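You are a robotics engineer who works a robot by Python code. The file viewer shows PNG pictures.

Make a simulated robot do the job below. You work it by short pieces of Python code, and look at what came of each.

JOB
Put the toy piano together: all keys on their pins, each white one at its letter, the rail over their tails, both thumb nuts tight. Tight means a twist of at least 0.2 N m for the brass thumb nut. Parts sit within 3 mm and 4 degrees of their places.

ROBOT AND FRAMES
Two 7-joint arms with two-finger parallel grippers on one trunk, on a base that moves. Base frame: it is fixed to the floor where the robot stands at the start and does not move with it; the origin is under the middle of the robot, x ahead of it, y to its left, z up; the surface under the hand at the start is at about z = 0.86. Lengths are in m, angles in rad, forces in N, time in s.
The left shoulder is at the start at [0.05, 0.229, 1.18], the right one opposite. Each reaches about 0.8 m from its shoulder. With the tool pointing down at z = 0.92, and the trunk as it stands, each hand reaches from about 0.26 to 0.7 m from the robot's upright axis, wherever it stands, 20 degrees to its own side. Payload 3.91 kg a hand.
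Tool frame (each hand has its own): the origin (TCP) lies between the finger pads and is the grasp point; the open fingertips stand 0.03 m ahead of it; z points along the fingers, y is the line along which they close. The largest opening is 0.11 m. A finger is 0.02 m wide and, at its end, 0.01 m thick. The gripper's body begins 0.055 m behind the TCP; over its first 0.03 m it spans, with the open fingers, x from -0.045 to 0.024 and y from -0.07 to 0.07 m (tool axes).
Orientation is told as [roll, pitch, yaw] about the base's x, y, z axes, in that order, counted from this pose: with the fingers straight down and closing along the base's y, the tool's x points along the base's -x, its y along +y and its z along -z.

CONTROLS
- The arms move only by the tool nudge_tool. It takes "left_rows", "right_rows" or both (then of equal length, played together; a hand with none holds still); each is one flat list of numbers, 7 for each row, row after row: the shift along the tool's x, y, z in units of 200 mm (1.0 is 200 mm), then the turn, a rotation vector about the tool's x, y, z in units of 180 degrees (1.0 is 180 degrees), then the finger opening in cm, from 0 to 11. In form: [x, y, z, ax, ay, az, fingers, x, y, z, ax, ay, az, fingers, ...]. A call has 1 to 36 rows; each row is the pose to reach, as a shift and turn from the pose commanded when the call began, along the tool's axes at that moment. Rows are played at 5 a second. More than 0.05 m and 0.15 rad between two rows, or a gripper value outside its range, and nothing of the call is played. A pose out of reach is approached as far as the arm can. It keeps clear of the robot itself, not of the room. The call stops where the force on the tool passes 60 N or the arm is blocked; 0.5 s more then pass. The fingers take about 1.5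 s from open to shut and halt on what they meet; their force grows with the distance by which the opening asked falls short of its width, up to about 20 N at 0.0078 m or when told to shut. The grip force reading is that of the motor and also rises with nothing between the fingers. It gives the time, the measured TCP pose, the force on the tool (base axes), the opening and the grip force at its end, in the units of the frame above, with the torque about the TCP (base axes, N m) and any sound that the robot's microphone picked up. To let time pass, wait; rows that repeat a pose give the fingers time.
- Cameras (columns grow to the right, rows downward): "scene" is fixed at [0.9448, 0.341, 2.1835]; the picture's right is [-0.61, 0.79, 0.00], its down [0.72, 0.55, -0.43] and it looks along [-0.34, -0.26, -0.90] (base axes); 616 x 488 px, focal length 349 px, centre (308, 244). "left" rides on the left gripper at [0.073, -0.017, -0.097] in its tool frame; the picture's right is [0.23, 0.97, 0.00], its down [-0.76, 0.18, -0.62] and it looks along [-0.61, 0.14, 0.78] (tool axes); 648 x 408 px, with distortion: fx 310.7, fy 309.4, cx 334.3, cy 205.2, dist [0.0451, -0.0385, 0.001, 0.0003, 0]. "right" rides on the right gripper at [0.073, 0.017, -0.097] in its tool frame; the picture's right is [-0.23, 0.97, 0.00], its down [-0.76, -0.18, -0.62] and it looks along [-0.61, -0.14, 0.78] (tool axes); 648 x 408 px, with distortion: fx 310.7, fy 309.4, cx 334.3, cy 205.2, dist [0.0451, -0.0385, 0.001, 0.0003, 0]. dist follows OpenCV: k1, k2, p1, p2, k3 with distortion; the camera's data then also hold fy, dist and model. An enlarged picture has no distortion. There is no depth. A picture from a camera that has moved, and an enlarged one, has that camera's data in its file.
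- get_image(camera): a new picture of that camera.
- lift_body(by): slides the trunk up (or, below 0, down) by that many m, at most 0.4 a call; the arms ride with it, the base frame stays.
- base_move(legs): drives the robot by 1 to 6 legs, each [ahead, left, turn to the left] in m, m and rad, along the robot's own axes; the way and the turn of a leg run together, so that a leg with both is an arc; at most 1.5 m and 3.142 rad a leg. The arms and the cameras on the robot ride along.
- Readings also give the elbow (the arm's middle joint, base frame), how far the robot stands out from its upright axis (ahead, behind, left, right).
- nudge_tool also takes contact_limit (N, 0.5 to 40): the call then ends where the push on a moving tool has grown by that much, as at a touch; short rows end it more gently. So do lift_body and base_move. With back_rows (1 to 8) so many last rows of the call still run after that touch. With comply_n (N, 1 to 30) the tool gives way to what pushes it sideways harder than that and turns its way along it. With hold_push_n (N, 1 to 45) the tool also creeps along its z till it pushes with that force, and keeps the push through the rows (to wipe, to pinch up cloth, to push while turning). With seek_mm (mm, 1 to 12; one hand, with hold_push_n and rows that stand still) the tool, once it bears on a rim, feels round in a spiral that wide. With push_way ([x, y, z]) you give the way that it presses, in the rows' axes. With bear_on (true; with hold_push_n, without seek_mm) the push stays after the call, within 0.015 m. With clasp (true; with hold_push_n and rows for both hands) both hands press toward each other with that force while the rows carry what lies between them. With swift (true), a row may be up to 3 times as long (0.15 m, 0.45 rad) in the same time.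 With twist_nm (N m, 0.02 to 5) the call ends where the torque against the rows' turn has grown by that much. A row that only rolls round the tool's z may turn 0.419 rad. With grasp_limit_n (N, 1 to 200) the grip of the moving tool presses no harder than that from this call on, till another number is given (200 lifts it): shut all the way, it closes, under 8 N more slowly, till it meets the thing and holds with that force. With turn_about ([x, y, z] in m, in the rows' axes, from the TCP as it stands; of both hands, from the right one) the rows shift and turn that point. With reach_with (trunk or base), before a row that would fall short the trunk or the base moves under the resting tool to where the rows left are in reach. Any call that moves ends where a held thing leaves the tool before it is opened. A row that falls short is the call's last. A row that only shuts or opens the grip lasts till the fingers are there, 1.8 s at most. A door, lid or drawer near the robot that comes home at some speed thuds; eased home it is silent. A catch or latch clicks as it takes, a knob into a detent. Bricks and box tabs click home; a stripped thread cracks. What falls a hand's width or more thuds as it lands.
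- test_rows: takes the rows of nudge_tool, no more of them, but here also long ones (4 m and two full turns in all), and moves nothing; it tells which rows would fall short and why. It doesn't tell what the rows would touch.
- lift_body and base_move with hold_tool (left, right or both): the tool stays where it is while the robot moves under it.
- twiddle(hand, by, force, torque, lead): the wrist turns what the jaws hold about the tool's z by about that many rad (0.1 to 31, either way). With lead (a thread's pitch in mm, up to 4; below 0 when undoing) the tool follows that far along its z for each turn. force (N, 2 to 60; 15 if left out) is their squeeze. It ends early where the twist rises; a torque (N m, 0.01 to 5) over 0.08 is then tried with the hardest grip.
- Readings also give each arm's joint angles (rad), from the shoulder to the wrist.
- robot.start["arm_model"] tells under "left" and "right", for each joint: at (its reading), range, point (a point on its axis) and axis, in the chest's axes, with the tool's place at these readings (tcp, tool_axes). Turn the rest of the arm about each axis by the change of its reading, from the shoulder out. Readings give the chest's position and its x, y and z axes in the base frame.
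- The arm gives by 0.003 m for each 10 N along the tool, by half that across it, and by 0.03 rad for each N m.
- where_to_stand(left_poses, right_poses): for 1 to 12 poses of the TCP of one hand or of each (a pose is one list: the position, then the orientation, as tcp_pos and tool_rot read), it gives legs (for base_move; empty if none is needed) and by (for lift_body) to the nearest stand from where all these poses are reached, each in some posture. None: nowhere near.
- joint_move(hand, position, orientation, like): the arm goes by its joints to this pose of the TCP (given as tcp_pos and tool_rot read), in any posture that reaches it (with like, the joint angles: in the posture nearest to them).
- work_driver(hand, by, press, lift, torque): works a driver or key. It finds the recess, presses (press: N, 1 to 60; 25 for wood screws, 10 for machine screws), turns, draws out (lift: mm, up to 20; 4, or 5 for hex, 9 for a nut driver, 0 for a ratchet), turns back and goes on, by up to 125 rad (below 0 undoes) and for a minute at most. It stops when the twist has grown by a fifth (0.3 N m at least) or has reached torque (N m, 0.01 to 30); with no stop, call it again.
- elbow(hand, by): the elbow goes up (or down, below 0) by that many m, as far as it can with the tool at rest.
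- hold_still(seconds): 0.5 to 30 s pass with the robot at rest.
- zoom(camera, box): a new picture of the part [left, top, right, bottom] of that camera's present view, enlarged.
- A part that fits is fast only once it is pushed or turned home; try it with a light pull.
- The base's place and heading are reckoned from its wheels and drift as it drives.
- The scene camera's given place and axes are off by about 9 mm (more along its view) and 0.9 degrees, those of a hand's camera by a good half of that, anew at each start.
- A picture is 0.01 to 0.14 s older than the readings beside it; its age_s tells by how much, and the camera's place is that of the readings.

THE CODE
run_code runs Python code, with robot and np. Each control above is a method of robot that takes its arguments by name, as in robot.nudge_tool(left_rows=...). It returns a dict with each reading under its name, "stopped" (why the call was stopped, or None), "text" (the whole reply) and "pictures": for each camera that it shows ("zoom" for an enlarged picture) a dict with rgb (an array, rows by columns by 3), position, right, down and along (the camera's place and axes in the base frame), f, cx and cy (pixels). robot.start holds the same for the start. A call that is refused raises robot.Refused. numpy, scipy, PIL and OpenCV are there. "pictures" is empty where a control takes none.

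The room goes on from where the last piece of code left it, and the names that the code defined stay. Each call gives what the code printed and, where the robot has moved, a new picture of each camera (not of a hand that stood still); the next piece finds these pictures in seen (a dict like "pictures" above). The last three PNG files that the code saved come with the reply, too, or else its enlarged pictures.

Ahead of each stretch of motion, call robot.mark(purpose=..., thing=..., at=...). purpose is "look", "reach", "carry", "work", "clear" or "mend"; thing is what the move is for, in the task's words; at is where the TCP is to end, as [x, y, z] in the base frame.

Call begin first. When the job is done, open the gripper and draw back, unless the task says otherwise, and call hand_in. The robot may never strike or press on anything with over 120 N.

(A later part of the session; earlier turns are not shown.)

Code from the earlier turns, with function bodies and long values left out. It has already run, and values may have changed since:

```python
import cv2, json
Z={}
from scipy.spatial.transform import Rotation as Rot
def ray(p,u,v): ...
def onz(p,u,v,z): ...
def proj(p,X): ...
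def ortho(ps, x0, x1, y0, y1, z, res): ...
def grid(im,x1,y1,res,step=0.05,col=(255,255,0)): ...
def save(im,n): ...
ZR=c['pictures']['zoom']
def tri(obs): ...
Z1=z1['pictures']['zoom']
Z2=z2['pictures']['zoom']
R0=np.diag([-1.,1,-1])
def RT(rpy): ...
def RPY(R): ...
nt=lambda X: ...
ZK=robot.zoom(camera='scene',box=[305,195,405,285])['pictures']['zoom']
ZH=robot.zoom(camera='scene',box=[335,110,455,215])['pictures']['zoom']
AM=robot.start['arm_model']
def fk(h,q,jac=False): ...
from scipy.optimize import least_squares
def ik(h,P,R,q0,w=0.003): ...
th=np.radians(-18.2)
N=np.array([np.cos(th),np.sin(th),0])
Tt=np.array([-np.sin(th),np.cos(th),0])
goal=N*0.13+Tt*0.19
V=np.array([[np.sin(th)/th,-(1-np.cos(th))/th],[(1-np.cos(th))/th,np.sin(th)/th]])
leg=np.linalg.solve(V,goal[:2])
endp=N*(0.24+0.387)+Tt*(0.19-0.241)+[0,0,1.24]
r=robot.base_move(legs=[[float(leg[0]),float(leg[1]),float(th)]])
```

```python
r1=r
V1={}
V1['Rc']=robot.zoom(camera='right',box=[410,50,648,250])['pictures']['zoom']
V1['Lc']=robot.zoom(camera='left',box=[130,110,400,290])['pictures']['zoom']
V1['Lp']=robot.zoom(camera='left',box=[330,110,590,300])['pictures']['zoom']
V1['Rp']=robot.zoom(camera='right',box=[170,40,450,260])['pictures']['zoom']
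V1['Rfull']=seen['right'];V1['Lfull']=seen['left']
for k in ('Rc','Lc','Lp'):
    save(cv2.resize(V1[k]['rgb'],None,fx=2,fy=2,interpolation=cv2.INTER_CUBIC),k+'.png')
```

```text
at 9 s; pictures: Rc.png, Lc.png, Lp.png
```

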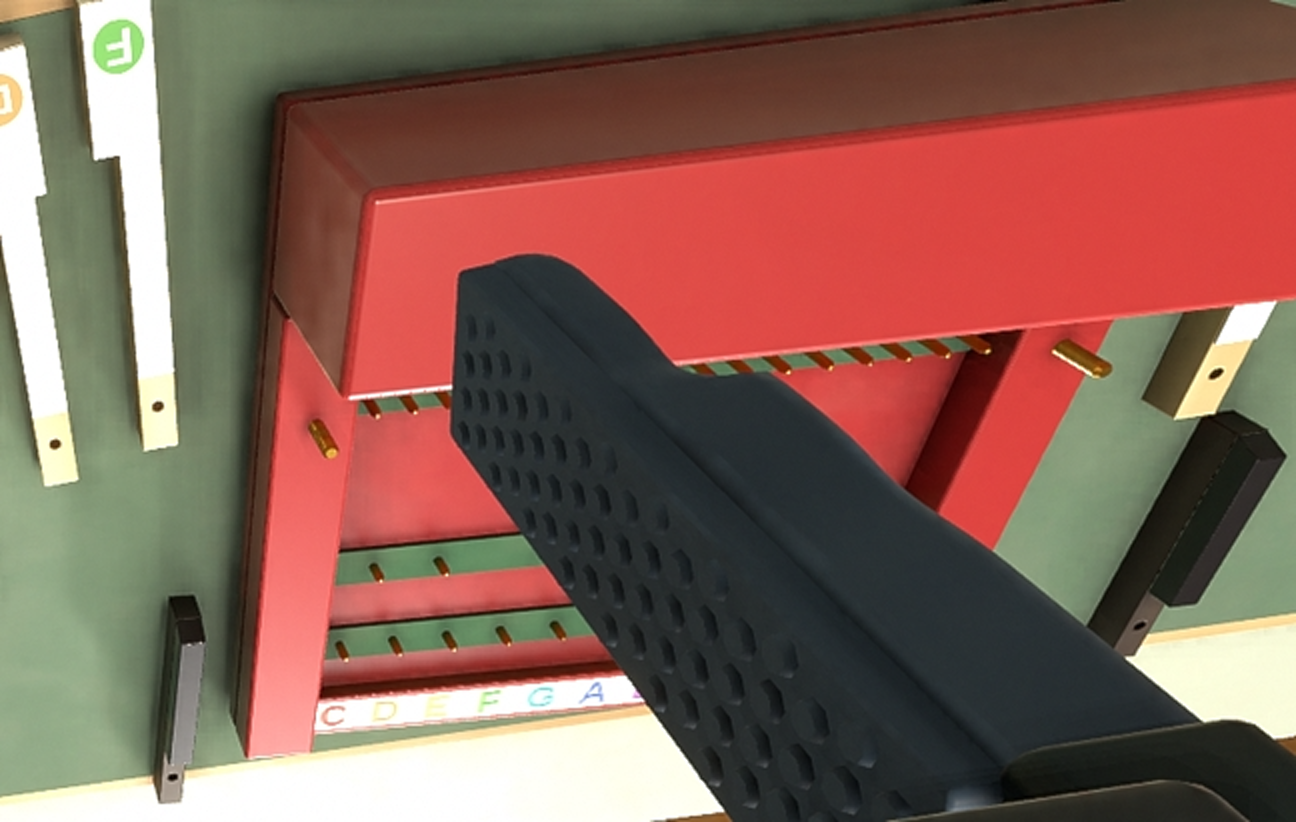

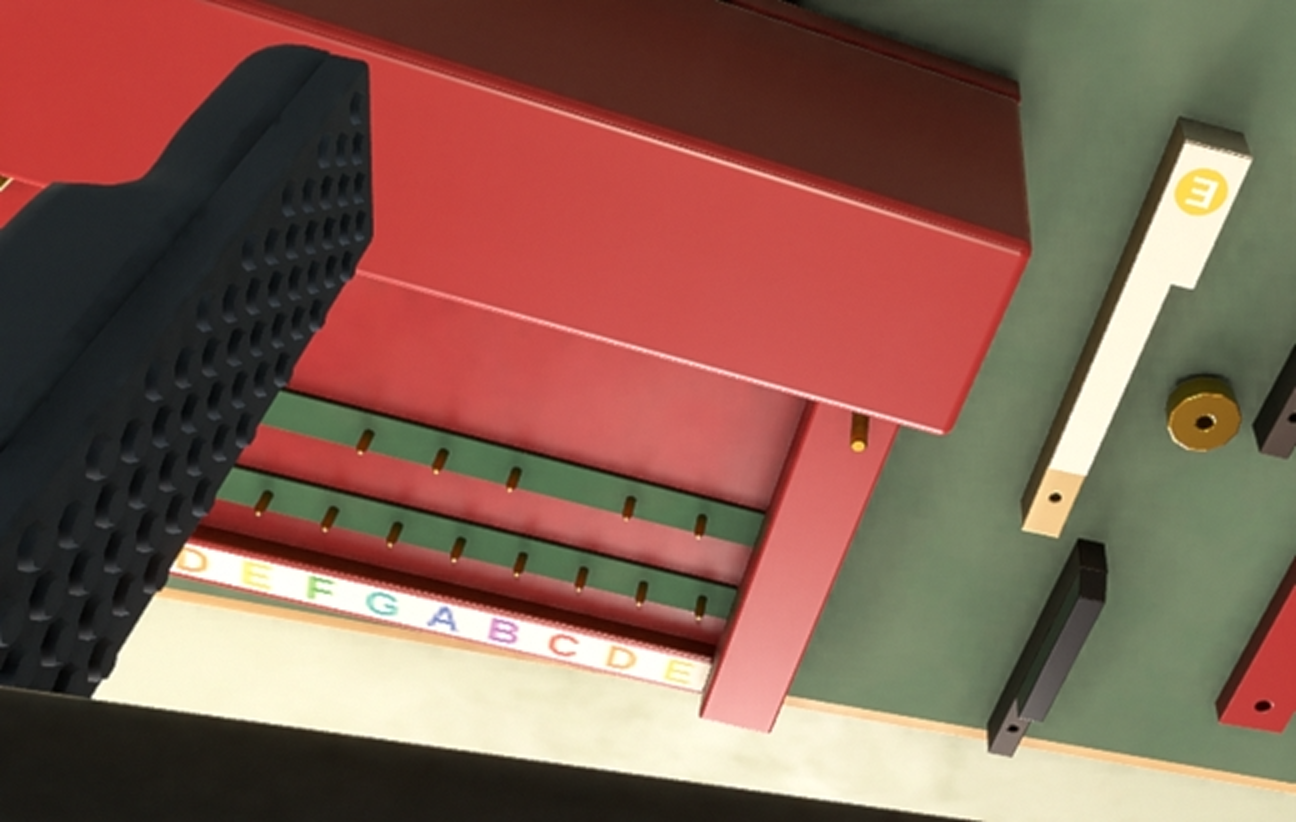

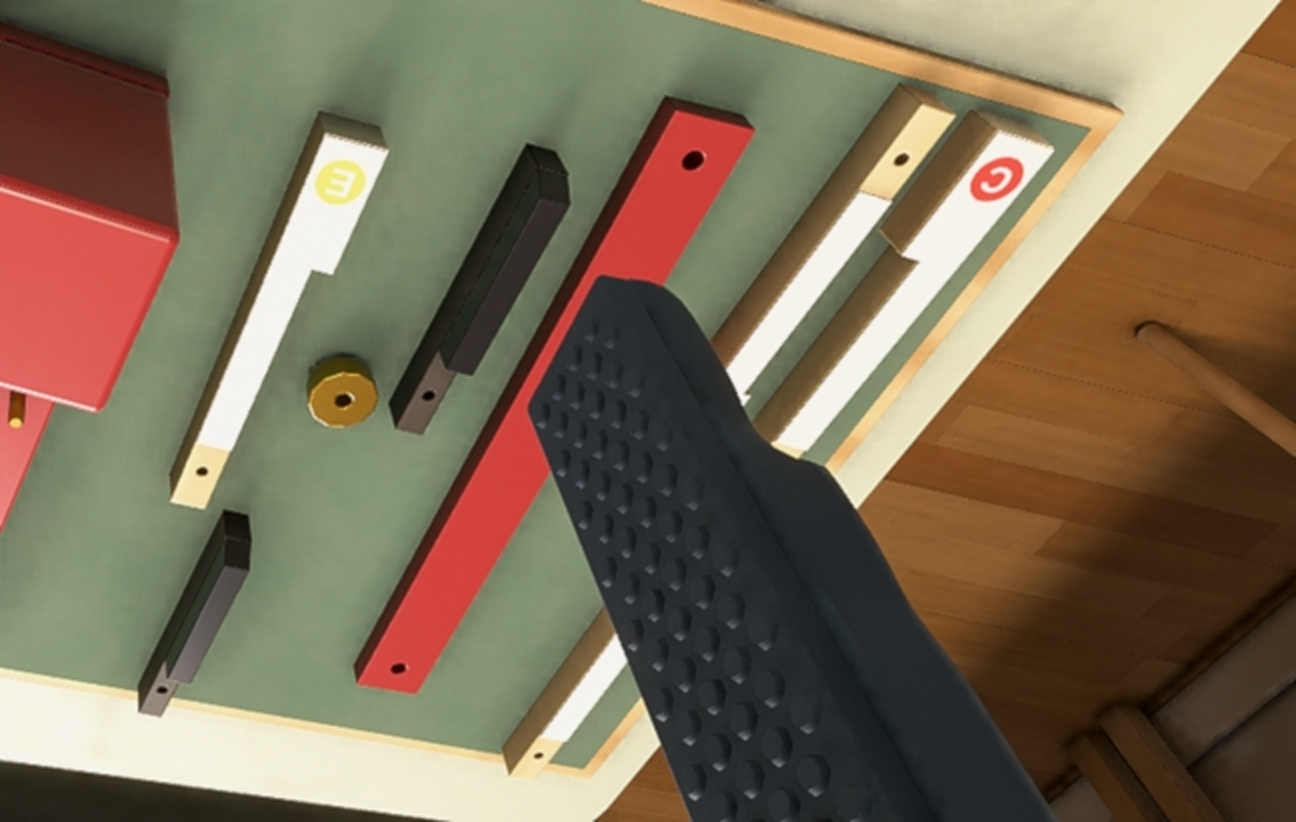

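```python
save(cv2.resize(V1['Rp']['rgb'],None,fx=2,fy=2,interpolation=cv2.INTER_CUBIC),'Rp.png')
h2=lambda d:{k:(u/2-0.25,v/2-0.25) for k,(u,v) in d.items()}
OB=[]
def add(p,cam,grp,d):
    for k,uv in d.items(): OB.append((p,cam,grp,k,uv))
add(V1['Rc'],'right',1,h2(dict(hF=(157,406),hD=(55,443),sR=(331,452),sL=(1104,369),hE10=(1215,374),hLb2=(1139,626),hRb5=(172,777),boxRR=(371,196),boxFR=(345,399),chRo=(247,757),chRi=(312,751),w1=(345,658),w2=(398,651),w3=(452,647),w4=(507,641),w5=(562,636),b1=(379,579),b2=(445,572),r1=(376,414),r2=(415,410),r17=(987,349),r16=(946,353))))
add(V1['Lc'],'left',1,h2(dict(hE10=(1055,497),nL=(1204,422),hLb2=(1012,729),railF=(1263,706),sL=(858,445),boxRL=(1028,252),boxFL=(946,433),chLi=(700,716),chLo=(772,731),w10=(699,616),w9=(639,602),w8=(579,587),w7=(518,573),w6=(455,558),w5=(391,543),w4=(326,528),w3=(259,512),b7=(699,535),b6=(627,517),b5=(511,488),b4=(437,470),b3=(361,451))))
add(V1['Lp'],'left',1,h2(dict(hE10=(202,471),nL=(344,400),hLb1=(429,396),hLb2=(162,690),railN=(693,160),railF=(398,668),hA=(902,159),hB=(538,756),sL=(16,422))))
add(Z2,'scene',0,dict(hE10=(207,125),nL=(272,135),hLb1=(301,154),hLb2=(99,230),railN=(429,128),railF=(193,307),hA=(489,174),hC8=(393,296),hB=(211,425)))
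add(Z['c2'],'scene',0,dict(sL=(489,228),w10=(235,322),w9=(214,279),w8=(194,237),w7=(173,195),w6=(153,153),w5=(133,112),w4=(113,72),w3=(94,31),b7=(304,259),b6=(281,210),b5=(243,135),b4=(220,89),b3=(197,45),r17=(471,195),r16=(458,170),chLi=(148,396),chLo=(174,454)))
add(Z['c1'],'scene',0,dict(sR=(374,73),w1=(183,254),w2=(202,293),w3=(221,332),b1=(266,230),b2=(289,275),r1=(402,128),r2=(414,150),chRo=(56,225),chRi=(79,276)))
add(Z['case'],'scene',0,dict(boxRR=(349,16),boxFR=(287,47),boxRL=(503,284),boxFL=(438,321),hF=(240,68),hD=(211,42),hRb5=(47,178)))
add(Z1,'scene',0,dict(hF=(381,313),hD=(353,286),hG=(388,186),hD2=(215,165),nR=(248,289),hRb3=(391,102),hRb1=(301,204),hRb2=(273,162),hRb4=(181,238),hRb5=(189,423),hE3=(248,124),hC1=(249,89)))
add(ZR,'right',0,dict(hF=(454,247),hD=(405,251),hG=(327,164),hD2=(183,279),nR=(333,313),hRb3=(214,93),hRb1=(282,243),hRb2=(216,239),hRb4=(246,332),sR=(524,289)))
add(ZK,'scene',0,dict(fL=(380,236)))
MOUNT={'left':(np.array([0.073,-0.017,-0.097]),),'right':(np.array([0.073,0.017,-0.097]),)}
def corr(p,d):
    # d: 3 shift, 3 rotation in the camera's own axes
    M=np.array([p['right'],p['down'],p['along']],float).T
    u,_,vt=np.linalg.svd(M);M=u@vt
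    q=dict(p);q['position']=np.array(p['position'])+M@d[:3];M2=M@Rot.from_rotvec(d[3:]).as_matrix()
    q['right'],q['down'],q['along']=M2.T;return q
def movecam(p,Rw,tw):
    q=dict(p);q['position']=Rw@p['position']+tw
    for k in('right','down','along'):q[k]=Rw@p[k]
    return q
Rz=lambda a:Rot.from_rotvec([0,0,a]).as_matrix()
from collections import Counter
cnt=Counter((o[3]) for o in {(id(None),o[1],o[2],o[3]) for o in OB})
names=sorted(k for k in cnt if cnt[k]>=2)
X0=np.array([tri([(o[0],*o[4]) for o in OB if o[3]==k])[0] for k in names])
def cams(x,o):
    p=corr(o[0],x[{'scene':slice(0,6),'right':slice(6,12),'left':slice(12,18)}[o[1]]])
    if o[2]==0 and o[1]!='scene': p=movecam(p,Rz(x[20]),np.r_[x[18:20],0])
    return p
def res(x):
    P=dict(zip(names,x[21:].reshape(-1,3)));out=[];cache={}
    for o in OB:
        if o[3] not in P: continue
        if id(o[0]) not in cache: cache[id(o[0])]=cams(x,o)
        out+=list((proj(cache[id(o[0])],P[o[3]])-o[4])/0.8)
    out+=list(x[:6]/np.r_[[0.007]*3,[0.009]*3])+list(x[6:18]/np.tile(np.r_[[0.003]*3,[0.005]*3],2))+list(x[18:21]/[0.003,0.003,0.004])
    wz=[P[k][2] for k in('hF','hD','hG','hD2','hE10','hA','hB','hLb1','hLb2','hRb1','hRb2','hRb3','hRb4','hRb5')]
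    out+=list((np.array(wz)-np.mean(wz))/0.0005)
    out+=[(P['sL'][2]-P['sR'][2])/0.0003,(P['nL'][2]-P['nR'][2])/0.0003]
    return np.array(out)
s=least_squares(res,np.r_[np.zeros(21),X0.ravel()],loss='soft_l1',x_scale=0.001)
xb=s.x;print(xb[:21].round(4),np.sqrt(np.mean(s.fun**2)))
PT=dict(zip(names,xb[21:].reshape(-1,3)))
for k in names: print(k,PT[k].round(4),nt(PT[k]))
```

```text
[ 0.0023 -0.0007  0.005  -0.0065 -0.0012 -0.0032 -0.003   0.001   0.0012
  0.001  -0.0016  0.005   0.0034  0.0002 -0.001   0.001   0.0128  0.0049
  0.0011 -0.0037  0.0017] 0.4240873403534378
b1 [ 0.7819 -0.1471  0.9   ] (0.789, 0.105)
b2 [ 0.7923 -0.1217  0.8997] (0.791, 0.132)
b3 [ 0.8085 -0.0824  0.9001] (0.794, 0.174)
b4 [ 0.8182 -0.058   0.9007] (0.795, 0.2)
b5 [ 0.8284 -0.0337  0.9003] (0.797, 0.227)
b6 [0.8446 0.0056 0.9003] (0.801, 0.269)
b7 [0.8555 0.0301 0.8998] (0.803, 0.296)
boxFL [0.7539 0.1272 0.974 ] (0.676, 0.356)
boxFR [ 0.6409 -0.1433  0.9756] (0.654, 0.064)
boxRL [0.6948 0.1517 0.9747] (0.613, 0.361)
boxRR [ 0.5814 -0.1183  0.9753] (0.589, 0.069)
chLi [0.9489 0.016  0.9067] (0.896, 0.312)
chLo [0.9608 0.0435 0.9061] (0.899, 0.341)
chRi [ 0.8582 -0.202   0.9077] (0.878, 0.076)
chRo [ 0.8461 -0.2298  0.9087] (0.876, 0.046)
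hA [0.7293 0.3999 0.888 ] (0.568, 0.608)
hB [1.0474 0.3253 0.8879] (0.893, 0.636)
hD [ 0.6611 -0.2421  0.8878] (0.704, -0.023)
hD2 [ 0.6468 -0.4495  0.8878] (0.755, -0.225)
hE10 [0.8553 0.1635 0.8877] (0.761, 0.422)
hF [ 0.6655 -0.1997  0.8882] (0.695, 0.018)
hG [ 0.556  -0.2897  0.888 ] (0.619, -0.102)
hLb1 [0.822  0.2503 0.888 ] (0.703, 0.494)
hLb2 [0.9876 0.1442 0.8878] (0.893, 0.445)
hRb1 [ 0.626  -0.3472  0.8879] (0.703, -0.134)
hRb2 [ 0.6081 -0.4031  0.888 ] (0.704, -0.193)
hRb3 [ 0.478  -0.3559  0.8877] (0.565, -0.189)
hRb4 [ 0.7287 -0.4157  0.8881] (0.822, -0.167)
hRb5 [ 0.862  -0.2688  0.888 ] (0.903, 0.014)
nL [0.8247 0.2182 0.8846] (0.715, 0.465)
nR [ 0.7269 -0.3245  0.8846] (0.792, -0.081)
r1 [ 0.6992 -0.1271  0.9057] (0.704, 0.098)
r16 [0.7777 0.0625 0.9059] (0.719, 0.302)
r17 [0.7832 0.0755 0.9061] (0.72, 0.316)
r2 [ 0.7045 -0.1139  0.9062] (0.705, 0.112)
railF [0.9851 0.2533 0.8827] (0.857, 0.548)
railN [0.7286 0.3316 0.8832] (0.589, 0.543)
sL [0.7926 0.097  0.9295] (0.723, 0.34)
sR [ 0.6901 -0.1494  0.9296] (0.702, 0.074)
w1 [ 0.8171 -0.1718  0.9002] (0.83, 0.092)
w10 [0.8982 0.0235 0.8997] (0.846, 0.303)
w2 [ 0.8261 -0.1503  0.8991] (0.832, 0.115)
w3 [ 0.8349 -0.1285  0.8996] (0.833, 0.139)
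w4 [ 0.8442 -0.1067  0.8993] (0.835, 0.162)
w5 [ 0.853  -0.085   0.8994] (0.837, 0.186)
w6 [ 0.862  -0.0631  0.8996] (0.839, 0.209)
w7 [ 0.8713 -0.0414  0.8994] (0.841, 0.233)
w8 [ 0.8801 -0.0196  0.8993] (0.842, 0.256)
w9 [0.8892 0.0018 0.8996] (0.844, 0.279)
at 9 s; pictures: Rp.png
```

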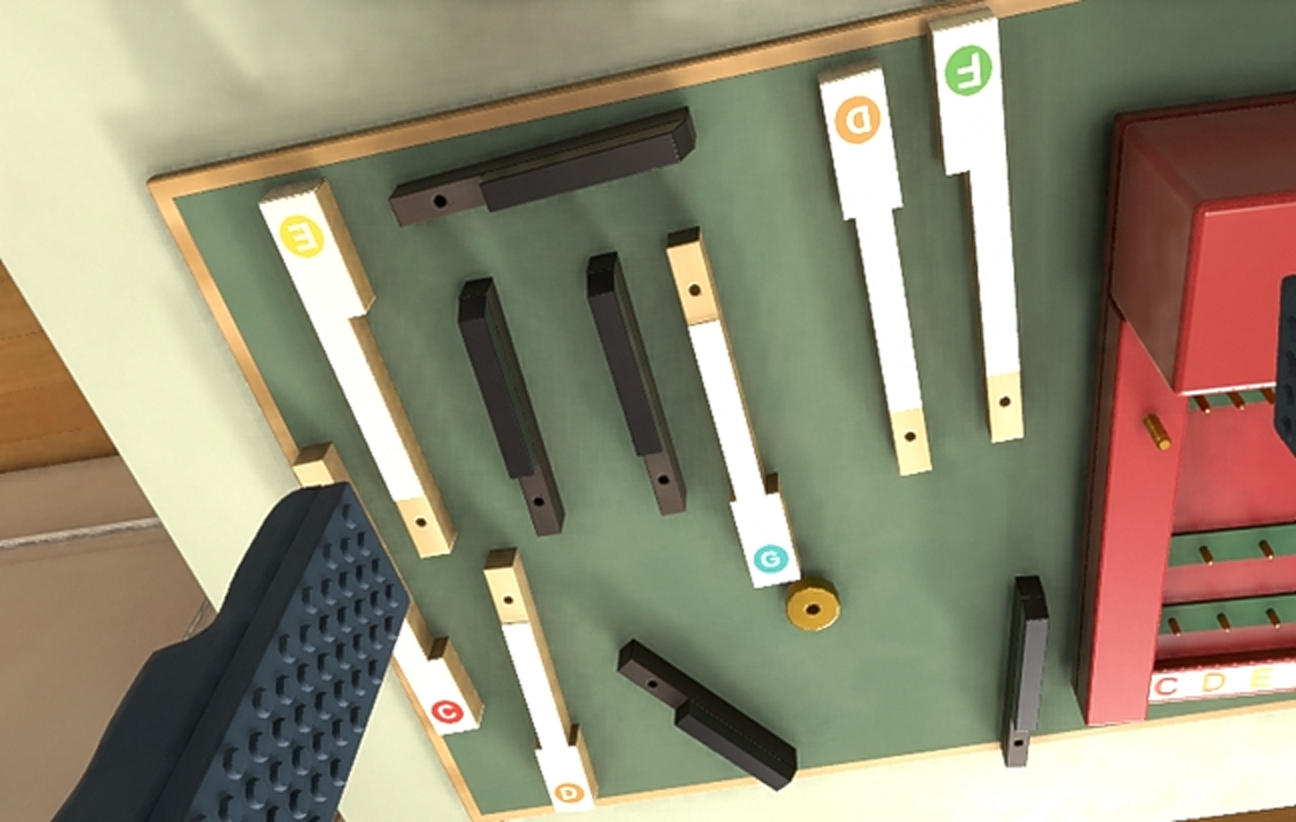

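```python
CAL={'scene':xb[:6].copy(),'right':xb[6:12].copy(),'left':xb[12:18].copy()}
def zoom(cam,box):
    p=robot.zoom(camera=cam,box=[int(round(b)) for b in box])['pictures']['zoom'];p['cam']=cam;return p
def C(p): return corr(p,CAL[p['cam']])
def zoom_at(cam,full,X,w=108):
    u,v=proj(corr(full,CAL[cam]),X);W,H=full['rgb'].shape[1::-1];h=w*H/W
    l=np.clip(u-w/2,0,W-w);t=np.clip(v-h/2,0,H-h)
    return zoom(cam,[l,t,l+w,t+h])
def up(im,k=2): return cv2.resize(im,None,fx=k,fy=k,interpolation=cv2.INTER_CUBIC)
A1=zoom('left',[360,125,468,193]);A2=zoom('left',[215,195,323,263]);A3=zoom('right',[420,135,528,203])
A4=zoom('left',[340,180,448,248])
save(np.vstack([np.hstack([A1['rgb'],A2['rgb']]),np.hstack([A3['rgb'],A4['rgb']])]),'a.png');print(A1['rgb'].shape)
```

```text
(411, 648, 3)
at 9 s; pictures: a.png
```

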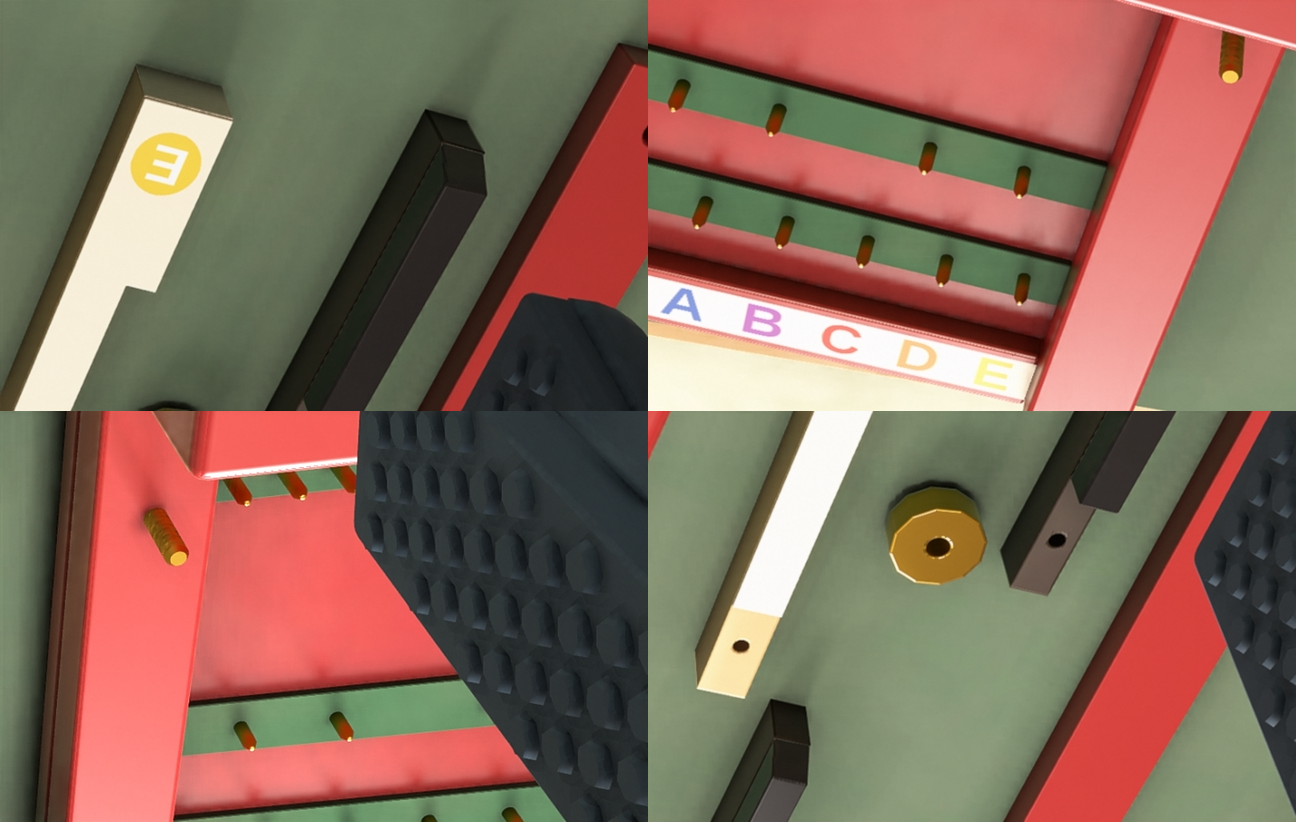

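```python
def below(p,top,ztop,bot):
    # z of the point under 'top' that is seen at 'bot'
    X=onz(p,*top,ztop);zs=np.arange(ztop-0.12,ztop+0.05,0.0001)
    uv=proj(p,np.c_[np.tile(X[:2],(len(zs),1)),zs]);e=np.linalg.norm(uv-bot,axis=1);i=e.argmin();return round(zs[i],4),round(e[i],1)
a1,a2,a3,a4=map(C,(A1,A2,A3,A4))
print('key bottom',below(a1,(146,98),0.888,(137,66)),below(a1,(233,121),0.888,(222,87)),below(a4,(49,277),0.888,(47,241)))
print('head w',np.linalg.norm(onz(a1,146,98,.888)-onz(a1,233,121,.888)),'head l',np.linalg.norm(onz(a1,155,292,.888)-onz(a1,233,121,.888)))
print('tail w',np.linalg.norm(onz(a4,49,277,.888)-onz(a4,96,287,.888)),'len',np.linalg.norm(onz(a4,49,277,.888)-onz(a1,146,98,.888)))
print('hole to end',np.linalg.norm(onz(a4,93,235,.888)-onz(a4,72.5,282,.888)),'hole d',np.linalg.norm(onz(a4,84,234,.888)-onz(a4,102,237,.888)))
print('front pin base',below(a2,(373,304),0.8995,(375,279)),below(a2,(372,197),0.9,(375,171)),'pin d',np.linalg.norm(onz(a2,367,290,.895)-onz(a2,381,291,.895)))
print('stud base',below(a3,(179,146),0.9295,(156,108)),'stud d',np.linalg.norm(onz(a3,158,135,.92)-onz(a3,180,124,.92)))
print('nut d',np.linalg.norm(onz(a4,242,137,.8846)-onz(a4,337,137,.8846)),'nut bottom',below(a4,(295,98),0.8846,(292,76)),'bore',np.linalg.norm(onz(a4,278,137,.8846)-onz(a4,302,137,.8846)))
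print('black: body bottom',below(a1,(443,146),0.888,(427,110)),'raised top',below(a4,(1073-648,479-411),0.888,(1081-648,505-411)))
print('rail bottom',below(a1,(637,66),0.883,(619,44)))
lc=corr(V1['Lc'],CAL['left']);rc=corr(V1['Rc'],CAL['right']);lp=corr(V1['Lp'],CAL['left']);rp=corr(V1['Rp'],CAL['right'])
print('case bottom',below(lc,(514,126),0.9747,(509,42)),below(rc,(123.5,378.5),0.9075,(117,361)))
print('rail w',np.linalg.norm(onz(lp,339.5,55,.883)-onz(lp,377,63.5,.883)),'hole d',np.linalg.norm(onz(lp,340.5,80,.883)-onz(lp,352.5,80,.883)),'holes',np.linalg.norm(PT['railF']-PT['railN']),'studs',np.linalg.norm(PT['sL']-PT['sR']))
zs=0.8995
print('black raised',np.linalg.norm(onz(rp,245,105,zs)-onz(rp,341,79,zs)),'len',np.linalg.norm(onz(rp,200.5,112.5,.888)-onz(rp,346.5,73,.888)))
for z in(0.895,0.9,0.905): print('strip',z,onz(lc,339,336,z),onz(C(dict(Z['c2'],cam='scene')),163,366,z))
```

```text
key bottom (np.float64(0.8711), np.float64(0.5)) (np.float64(0.8704), np.float64(1.5)) (np.float64(0.8721), np.float64(0.5))
head w 0.022352195189622854 head l 0.050160368244972386
tail w 0.014463037226302202 len 0.16939813513292504
hole to end 0.01883160776759288 hole d 0.005335268973187006
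front pin base (np.float64(0.8893), np.float64(2.5)) (np.float64(0.8891), np.float64(2.0)) pin d 0.0041520159810961785
stud base (np.float64(0.91), np.float64(1.2)) stud d 0.005762751352407821
nut d 0.026371960036270098 nut bottom (np.float64(0.8747), np.float64(2.4)) bore 0.006662443712775258
black: body bottom (np.float64(0.8701), np.float64(3.2)) raised top (np.float64(0.8995), np.float64(1.0))
rail bottom (np.float64(0.8707), np.float64(0.9))
case bottom (np.float64(0.8734), np.float64(3.1)) (np.float64(0.8829), np.float64(0.5))
rail w 0.02762410945596006 hole d 0.008218716071072506 holes 0.2681457393646107 studs 0.2668733490911416
black raised 0.07512733349138159 len 0.11798447459272866
strip 0.895 [0.93505887 0.00812447 0.895     ] [0.93432755 0.00913876 0.895     ]
strip 0.9 [0.9296113  0.00977825 0.9       ] [0.93435444 0.01043138 0.9       ]
strip 0.905 [0.92416372 0.01143204 0.905     ] [0.93438132 0.011724   0.905     ]
at 9 s; pictures: none, as the robot has not moved
```

```python
from scipy.interpolate import CubicSpline, PchipInterpolator
PY=np.radians(-22.55)
def dirv(a): return np.array([np.cos(a),np.sin(a),0.])
def TW(n,t,z): return N*n+Tt*t+np.array([0,0,z])
def Ryaw(a,pitch=0,roll=0): return Rz(a)@Rot.from_euler('xy',[roll,pitch]).as_matrix()@R0
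CMD={}
def pose_of(r,h): return np.array(r[h+'_tcp_pos']),RT(r[h+'_tool_rot'])
def rows_from(h,poses,cmd=None):
    P0,R_0=(cmd or CMD[h])[:2];out=[]
    for P,R,g in poses:
        out+=list(R_0.T@(P-P0)/0.2)+list(Rot.from_matrix(R_0.T@R).as_rotvec()/np.pi)+[float(np.clip(g*100,0,11))]
    return [float(x) for x in out]
for h in('left','right'):
    CMD[h]=pose_of(r1,h)
    p=V1['Lfull' if h=='left' else 'Rfull'];P,R=CMD[h];print(h,R.T@(p['position']-P))
    p=robot.start['pictures'][h];P,R=pose_of(robot.start,h);print(h,R.T@(p['position']-P))
now=(np.array([0.1617,0.1264,0]),-0.281)
def virt(stand,P,yaw):
    S=TW(stand[0],stand[1],0);a=th+np.radians(stand[2])
    return now[0]+Rz(now[1]-a)@(P-S),yaw+now[1]-a
def vtest(h,stand,wps):
    poses=[];last=None
    y0=RPY(CMD[h][1])[2];last=(CMD[h][0],y0)
    for n_,t_,z_,y_ in wps:
        P,y=virt(stand,TW(n_,t_,z_),th+np.radians(y_));k=int(np.ceil(abs(y-last[1])/1.6))or 1
        for i in range(1,k+1): poses.append((last[0]+(P-last[0])*i/k,Ryaw(last[1]+(y-last[1])*i/k),0.03))
        last=(P,y)
    r=robot.test_rows(**{h+'_rows':rows_from(h,poses)});print(h,len(poses),r['text'])
SL=(0.10,0.283,-45);SR=(0.10,0.107,45)
vtest('left',SL,[(0.80,0.62,1.02,180),(0.828,0.636,0.91,180),(0.80,0.6,1.02,180),(0.78,0.24,1.02,-4),(0.78,0.24,0.93,-4),(0.78,0.24,1.0,-4),(0.66,0.64,1.0,180),(0.66,0.64,0.91,180)])
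vtest('left',SL,[(0.63,0.61,1.02,180),(0.63,0.61,0.91,180),(0.63,0.6,1.02,180),(0.777,0.21,1.02,176),(0.777,0.21,0.93,176),(0.777,0.21,1.0,176),(0.70,0.42,1.0,180),(0.70,0.42,0.91,180),(0.70,0.42,1.03,180),(0.785,0.31,1.03,-4),(0.785,0.31,0.93,-4)])
vtest('right',SR,[(0.745,-0.29,1.02,-180),(0.745,-0.29,0.91,-180),(0.745,-0.29,1.02,-180),(0.77,0.09,1.02,-184),(0.77,0.09,0.93,-184),(0.77,0.09,1.02,-184),(0.64,-0.26,1.02,-180),(0.64,-0.26,0.91,-180),(0.64,-0.26,1.02,-180),(0.77,0.15,1.02,-4),(0.77,0.15,0.93,-4)])
vtest('right',SR,[(0.82,-0.23,1.02,-180),(0.82,-0.23,0.91,-180),(0.82,-0.23,1.02,-180),(0.785,0.285,1.02,-184),(0.785,0.285,0.93,-184),(0.785,0.285,1.02,-184),(0.63,0.018,1.02,-180),(0.63,0.018,0.91,-180),(0.63,0.018,1.02,-180),(0.76,0.11,1.02,-4),(0.76,0.11,0.93,-4)])
```

```text
left [ 0.07133628 -0.01851594 -0.09681856]
left [ 0.073      -0.01729649 -0.09648275]
right [ 0.07073186  0.01645742 -0.09752932]
right [ 0.07121666  0.01662879 -0.0964    ]
left 14 left hand would fall short: row 3, 4, 5, 6, 13, 14 (row 3: joint 7 at its end (1 is at the shoulder); short by 0.119 m and 2.723 rad; another posture of the arm reaches the last pose; with reach_with the robot looks for a place from which the rows are in reach)
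left 15 left hand would fall short: row 3, 4, 5, 6, 7, 8, 9, 10, 11, 12 (row 3: joint 7 at its end (1 is at the shoulder); short by 0.097 m and 2.513 rad; another posture of the arm reaches the last pose; with reach_with the robot looks for a place from which the rows are in reach)
right 14 right hand would fall short: row 3, 4, 5, 6, 7, 8, 9, 10, 11, 12 (row 3: joint 7 at its end (1 is at the shoulder); short by 0.111 m and 2.845 rad; another posture of the arm reaches the last pose; with reach_with the robot looks for a place from which the rows are in reach)
right 14 right hand would fall short: row 3, 4, 5, 6, 7, 8, 9, 10, 11, 12 (row 3: joint 7 at its end (1 is at the shoulder); short by 0.106 m and 2.81 rad; another posture of the arm reaches the last pose; with reach_with the robot looks for a place from which the rows are in reach)
at 9 s; pictures: scene
```

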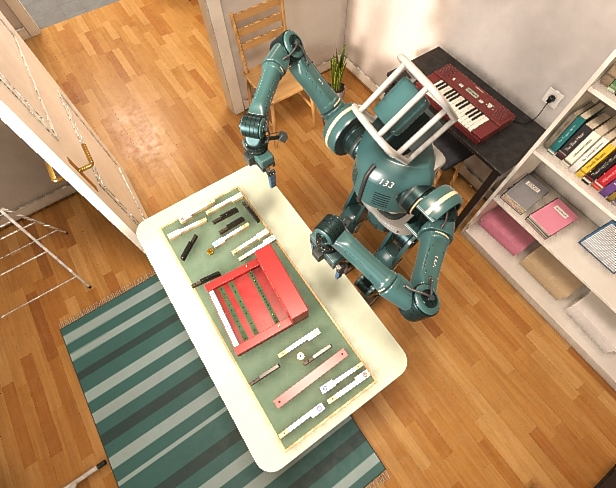

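```python
def rows_from(h,poses,cmd=None):
    P0,R_0=(cmd or CMD[h])[:2];out=[];prev=np.zeros(3)
    for P,R,g in poses:
        rv=Rot.from_matrix(R_0.T@R).as_rotvec();a=np.linalg.norm(rv)
        if a>1e-6:
            alt=rv/a*(a-2*np.pi)
            if np.linalg.norm(alt-prev)<np.linalg.norm(rv-prev): rv=alt
        prev=rv
        out+=list(R_0.T@(P-P0)/0.2)+list(rv/np.pi)+[float(np.clip(g*100,0,11))]
    return [float(x) for x in out]
def alltests():
  vtest('left',SL,[(0.80,0.62,1.02,180),(0.828,0.636,0.91,180),(0.80,0.6,1.02,180),(0.78,0.24,1.02,-4),(0.78,0.24,0.93,-4),(0.78,0.24,1.0,-4),(0.66,0.64,1.0,180),(0.66,0.64,0.91,180)])
  vtest('left',SL,[(0.63,0.61,1.02,180),(0.63,0.61,0.91,180),(0.63,0.6,1.02,180),(0.777,0.21,1.02,176),(0.777,0.21,0.93,176),(0.777,0.21,1.0,176),(0.70,0.42,1.0,180),(0.70,0.42,0.91,180),(0.70,0.42,1.03,180),(0.785,0.31,1.03,-4),(0.785,0.31,0.93,-4)])
  vtest('right',SR,[(0.745,-0.29,1.02,-180),(0.745,-0.29,0.91,-180),(0.745,-0.29,1.02,-180),(0.77,0.09,1.02,-184),(0.77,0.09,0.93,-184),(0.77,0.09,1.02,-184),(0.64,-0.26,1.02,-180),(0.64,-0.26,0.91,-180),(0.64,-0.26,1.02,-180),(0.77,0.15,1.02,-4),(0.77,0.15,0.93,-4)])
  vtest('right',SR,[(0.82,-0.23,1.02,-180),(0.82,-0.23,0.91,-180),(0.82,-0.23,1.02,-180),(0.785,0.285,1.02,-184),(0.785,0.285,0.93,-184),(0.785,0.285,1.02,-184),(0.63,0.018,1.02,-180),(0.63,0.018,0.91,-180),(0.63,0.018,1.02,-180),(0.76,0.11,1.02,-4),(0.76,0.11,0.93,-4)])
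alltests()
```

```text
left 14 every row is in reach
left 15 every row is in reach
right 14 every row is in reach
right 14 right hand would fall short: row 6, 7, 8 (row 6: joint 1, 2 at its end (1 is at the shoulder); short by 0.042 m and 0.0 rad; another posture of the arm reaches the last pose; with reach_with the robot looks for a place from which the rows are in reach)
at 9 s; pictures: scene
```

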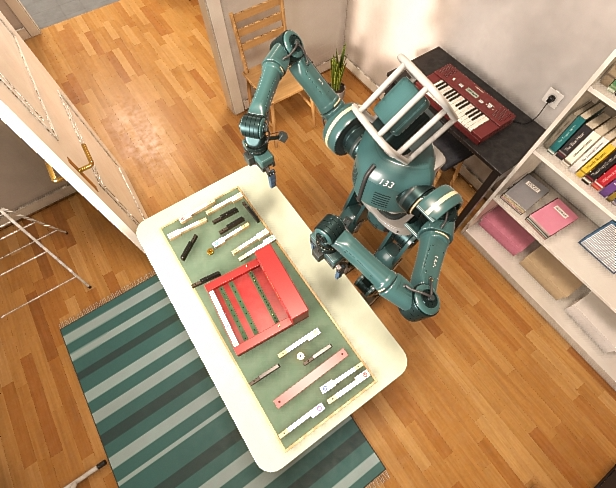

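```python
def arc_to(now,S,a):
    d=(Rz(-now[1])@(S-now[0]))[:2];t_=a-now[1]
    V=np.eye(2) if abs(t_)<1e-6 else np.array([[np.sin(t_)/t_,-(1-np.cos(t_))/t_],[(1-np.cos(t_))/t_,np.sin(t_)/t_]])
    l=np.linalg.solve(V,d);return [float(l[0]),float(l[1]),float(t_)]
S_=TW(0.098,0.283,0);a_=th+np.radians(-45)
leg=arc_to(now,S_,a_);print(leg)
fl=lambda X:[float(round(x,4)) for x in X]
robot.mark(purpose='reach',thing='white key B',at=fl(S_+Rz(a_)@np.array([0.398,0.123,1.194])))
r=robot.base_move(legs=[leg]);print(r['text']);r2=r
```

```text
[-0.057736538663847606, 0.1015691941099717, -0.8220480872604162]
time_s: 12.0
left_tcp_pos: [0.4753, -0.0522, 1.1932]
left_tool_rot: [0.001, 0.001, -1.068]
left_ft_force: [0.3, 0.7, -0.4]
left_wrist_torque: [-0.02, -0.02, 0.01]
left_width: 0.1098
left_grasp_force: 0.1
left_joint angles: [1.749, 0.613, -1.281, 1.868, -1.304, 1.897, -1.82]
left_elbow: [0.6701, 0.1531, 1.2833]
right_tcp_pos: [0.1507, -0.2176, 1.2391]
right_tool_rot: [0.001, -0.001, -1.07]
right_ft_force: [-0.2, 0.1, 0.4]
right_wrist_torque: [0.06, 0.0, -0.01]
right_width: 0.11
right_grasp_force: 0.1
right_joint angles: [-0.339, 2.438, 0.63, 1.881, -0.768, 1.436, -2.457]
right_elbow: [-0.1215, -0.0926, 1.4544]
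trunk travel left (down, up): [-0.45, 0.053]
robot x, y, heading: [0.1755, 0.2405, -1.074]
stands out: [0.443, 0.295, 0.457, 0.495]
chest position: [0.177, 0.2383, 1.231]
chest axes: [[0.4794, -0.8776, 0.0], [0.8776, 0.4794, -0.0002], [0.0002, 0.0001, 1.0]]
stops so far: 1
at 12 s; pictures: scene, right, left
```

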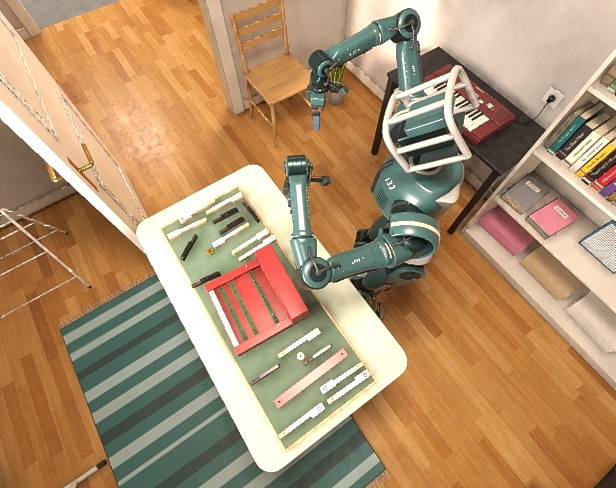

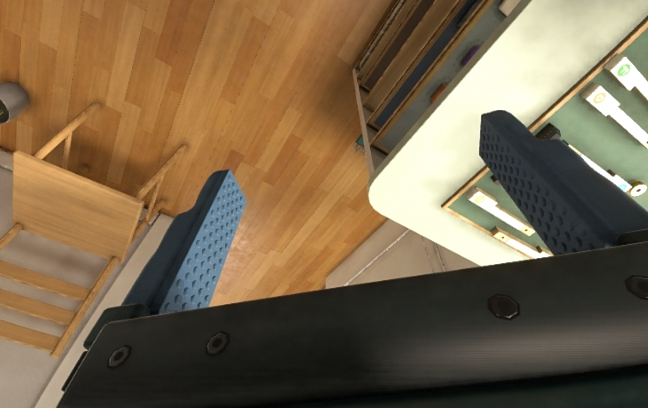

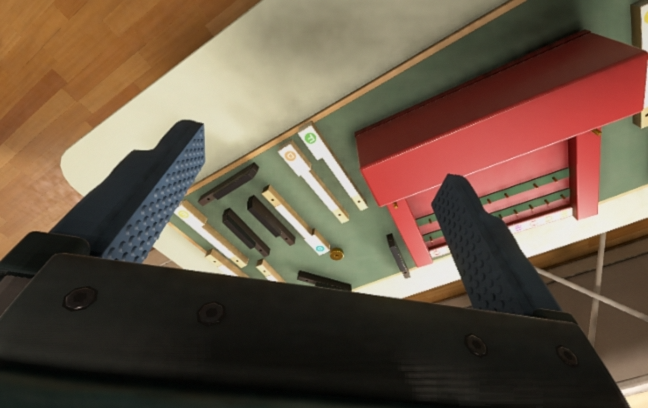

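```python
CMD={h:pose_of(r2,h) for h in('left','right')}
V2={'Lfull':dict(seen['left'],cam='left'),'Rfull':dict(seen['right'],cam='right')}
F1=zoom('left',[80,112,290,270]);F2=zoom('left',[390,165,600,323])
def gam(im,g=0.55): return (255*(im/255.)**g).astype(np.uint8)
save(up(gam(F1['rgb'])),'f1.png');save(up(gam(F2['rgb'])),'f2.png')
print({k:v for k,v in F1.items() if k!='rgb'})
```

```text
{'position': array([0.4262, 0.0027, 1.2908]), 'right': array([7.459e-01, 6.660e-01, 6.000e-04]), 'down': array([ 0.5208, -0.584 ,  0.6227]), 'along': array([ 0.415 , -0.4642, -0.7825]), 'f': 806.7, 'cx': 707.7, 'cy': 242.0, 'age_s': 0.088, 'cam': 'left'}
at 12 s; pictures: f1.png, f2.png
```

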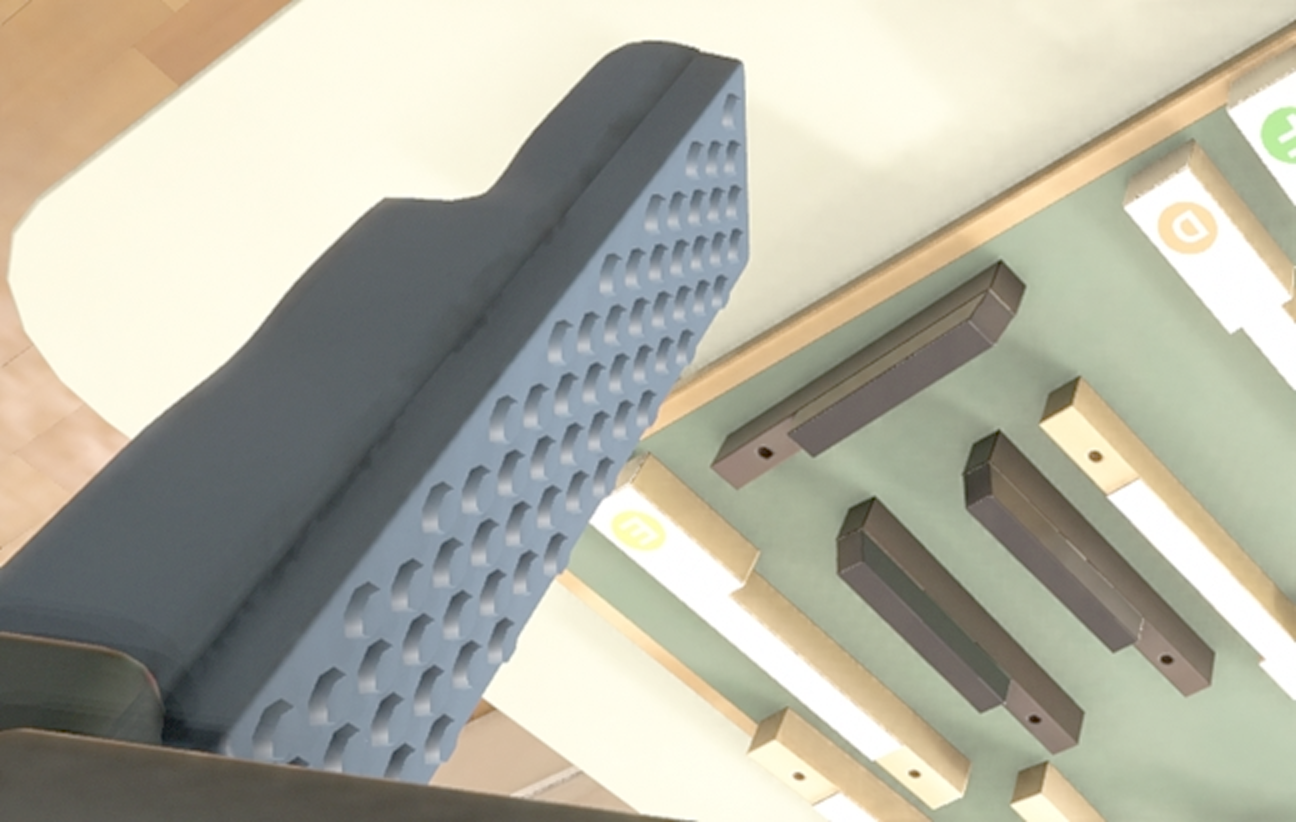

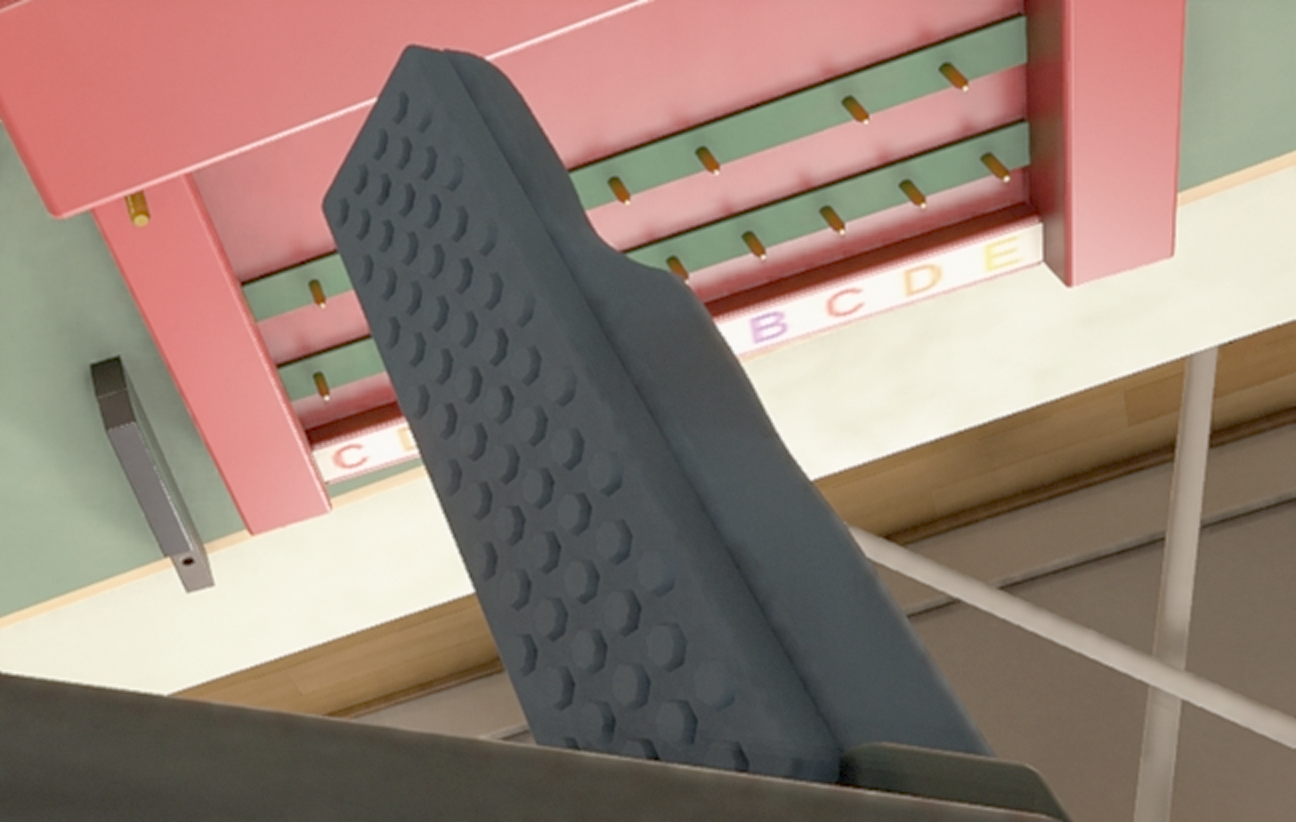

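```python
for L,R in [(robot.start['pictures']['left'],robot.start['pictures']['right']),(V1['Lfull'],V1['Rfull']),(V2['Lfull'],V2['Rfull'])]:
    M=np.array([L['right'],L['down'],L['along']]);print(M@(R['position']-L['position']),np.linalg.norm(R['position']-L['position']),L['position'][2],R['position'][2],L['along'][2],R['along'][2],L['right'][2],R['right'][2])
def nominal(h):
    s=-1 if h=='left' else 1;az=np.radians(13.13)*s;ti=np.radians(38.52)
    e=np.array([np.cos(az),np.sin(az),0]);z=np.array([0,0,1.])
    along=-np.sin(ti)*e+np.cos(ti)*z;down=-np.cos(ti)*e-np.sin(ti)*z;right=np.cross(down,along)
    return 0.075*e+[0,0,-0.097],np.array([right,down,along]).T
print(nominal('left'))
def toolcam(p,d=None):
    q=dict(p);t,M=nominal(p['cam']);q['position']=t;q['right'],q['down'],q['along']=M.T
    return corr(q,CAL[p['cam']] if d is None else d)
def tcp_of(p):
    t,M=nominal(p['cam']);W=np.array([p['right'],p['down'],p['along']]).T;u,_,vt=np.linalg.svd(W);R=u@vt@M.T
    return p['position']-R@t,R
def rect(p,O,ex,ey,w,h,res):
    # picture whose right is ex and down is ey, top-left corner O
    a=np.arange(0,w,res);b=np.arange(0,h,res)
    X=np.array(O)+a[None,:,None]*np.array(ex)+b[:,None,None]*np.array(ey)
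    uv=proj(p,X).astype(np.float32);return cv2.remap(p['rgb'],uv[...,0],uv[...,1],cv2.INTER_CUBIC)
def padview(d,F1=F1,F2=F2,w=0.1098):
    ims=[]
    for F,y in((F1,-w/2),(F2,w/2)):
        im=gam(rect(toolcam(F,d),[-0.02,y,-0.04],[1,0,0],[0,0,1],0.04,0.08,0.0001),0.5)
        for x in(-0.01,0,0.01): cv2.line(im,(int(round((x+0.02)/1e-4)),0),(int(round((x+0.02)/1e-4)),800),(255,0,0),1)
        for z in(0,0.03): cv2.line(im,(0,int(round((z+0.04)/1e-4))),(400,int(round((z+0.04)/1e-4))),(255,0,0),1)
        ims.append(im)
    return np.hstack(ims)
save(np.hstack([padview(np.zeros(6)),padview(CAL['left'])]),'a.png')
```

```text
[-0.31884684 -0.03814746 -0.08790378] 0.3329447251421773 1.241 1.2863 -0.7824 -0.7821 -0.0008 0.0017
[-0.31916915 -0.03845528 -0.0882813 ] 0.3333717144570007 1.2909 1.3364 -0.7829 -0.7819 -0.001 -0.0017
[-0.31875405 -0.0389954  -0.09006516] 0.33354391015277135 1.2908 1.3368 -0.7825 -0.7818 0.0006 0.001
(array([ 0.07303929, -0.01703709, -0.097     ]), array([[ 2.27161249e-01, -7.61936892e-01, -6.06506339e-01],
       [ 9.73857159e-01,  1.77728874e-01,  1.41473250e-01],
       [ 2.77555756e-17, -6.22787780e-01,  7.82390811e-01]]))
at 12 s; pictures: a.png
```

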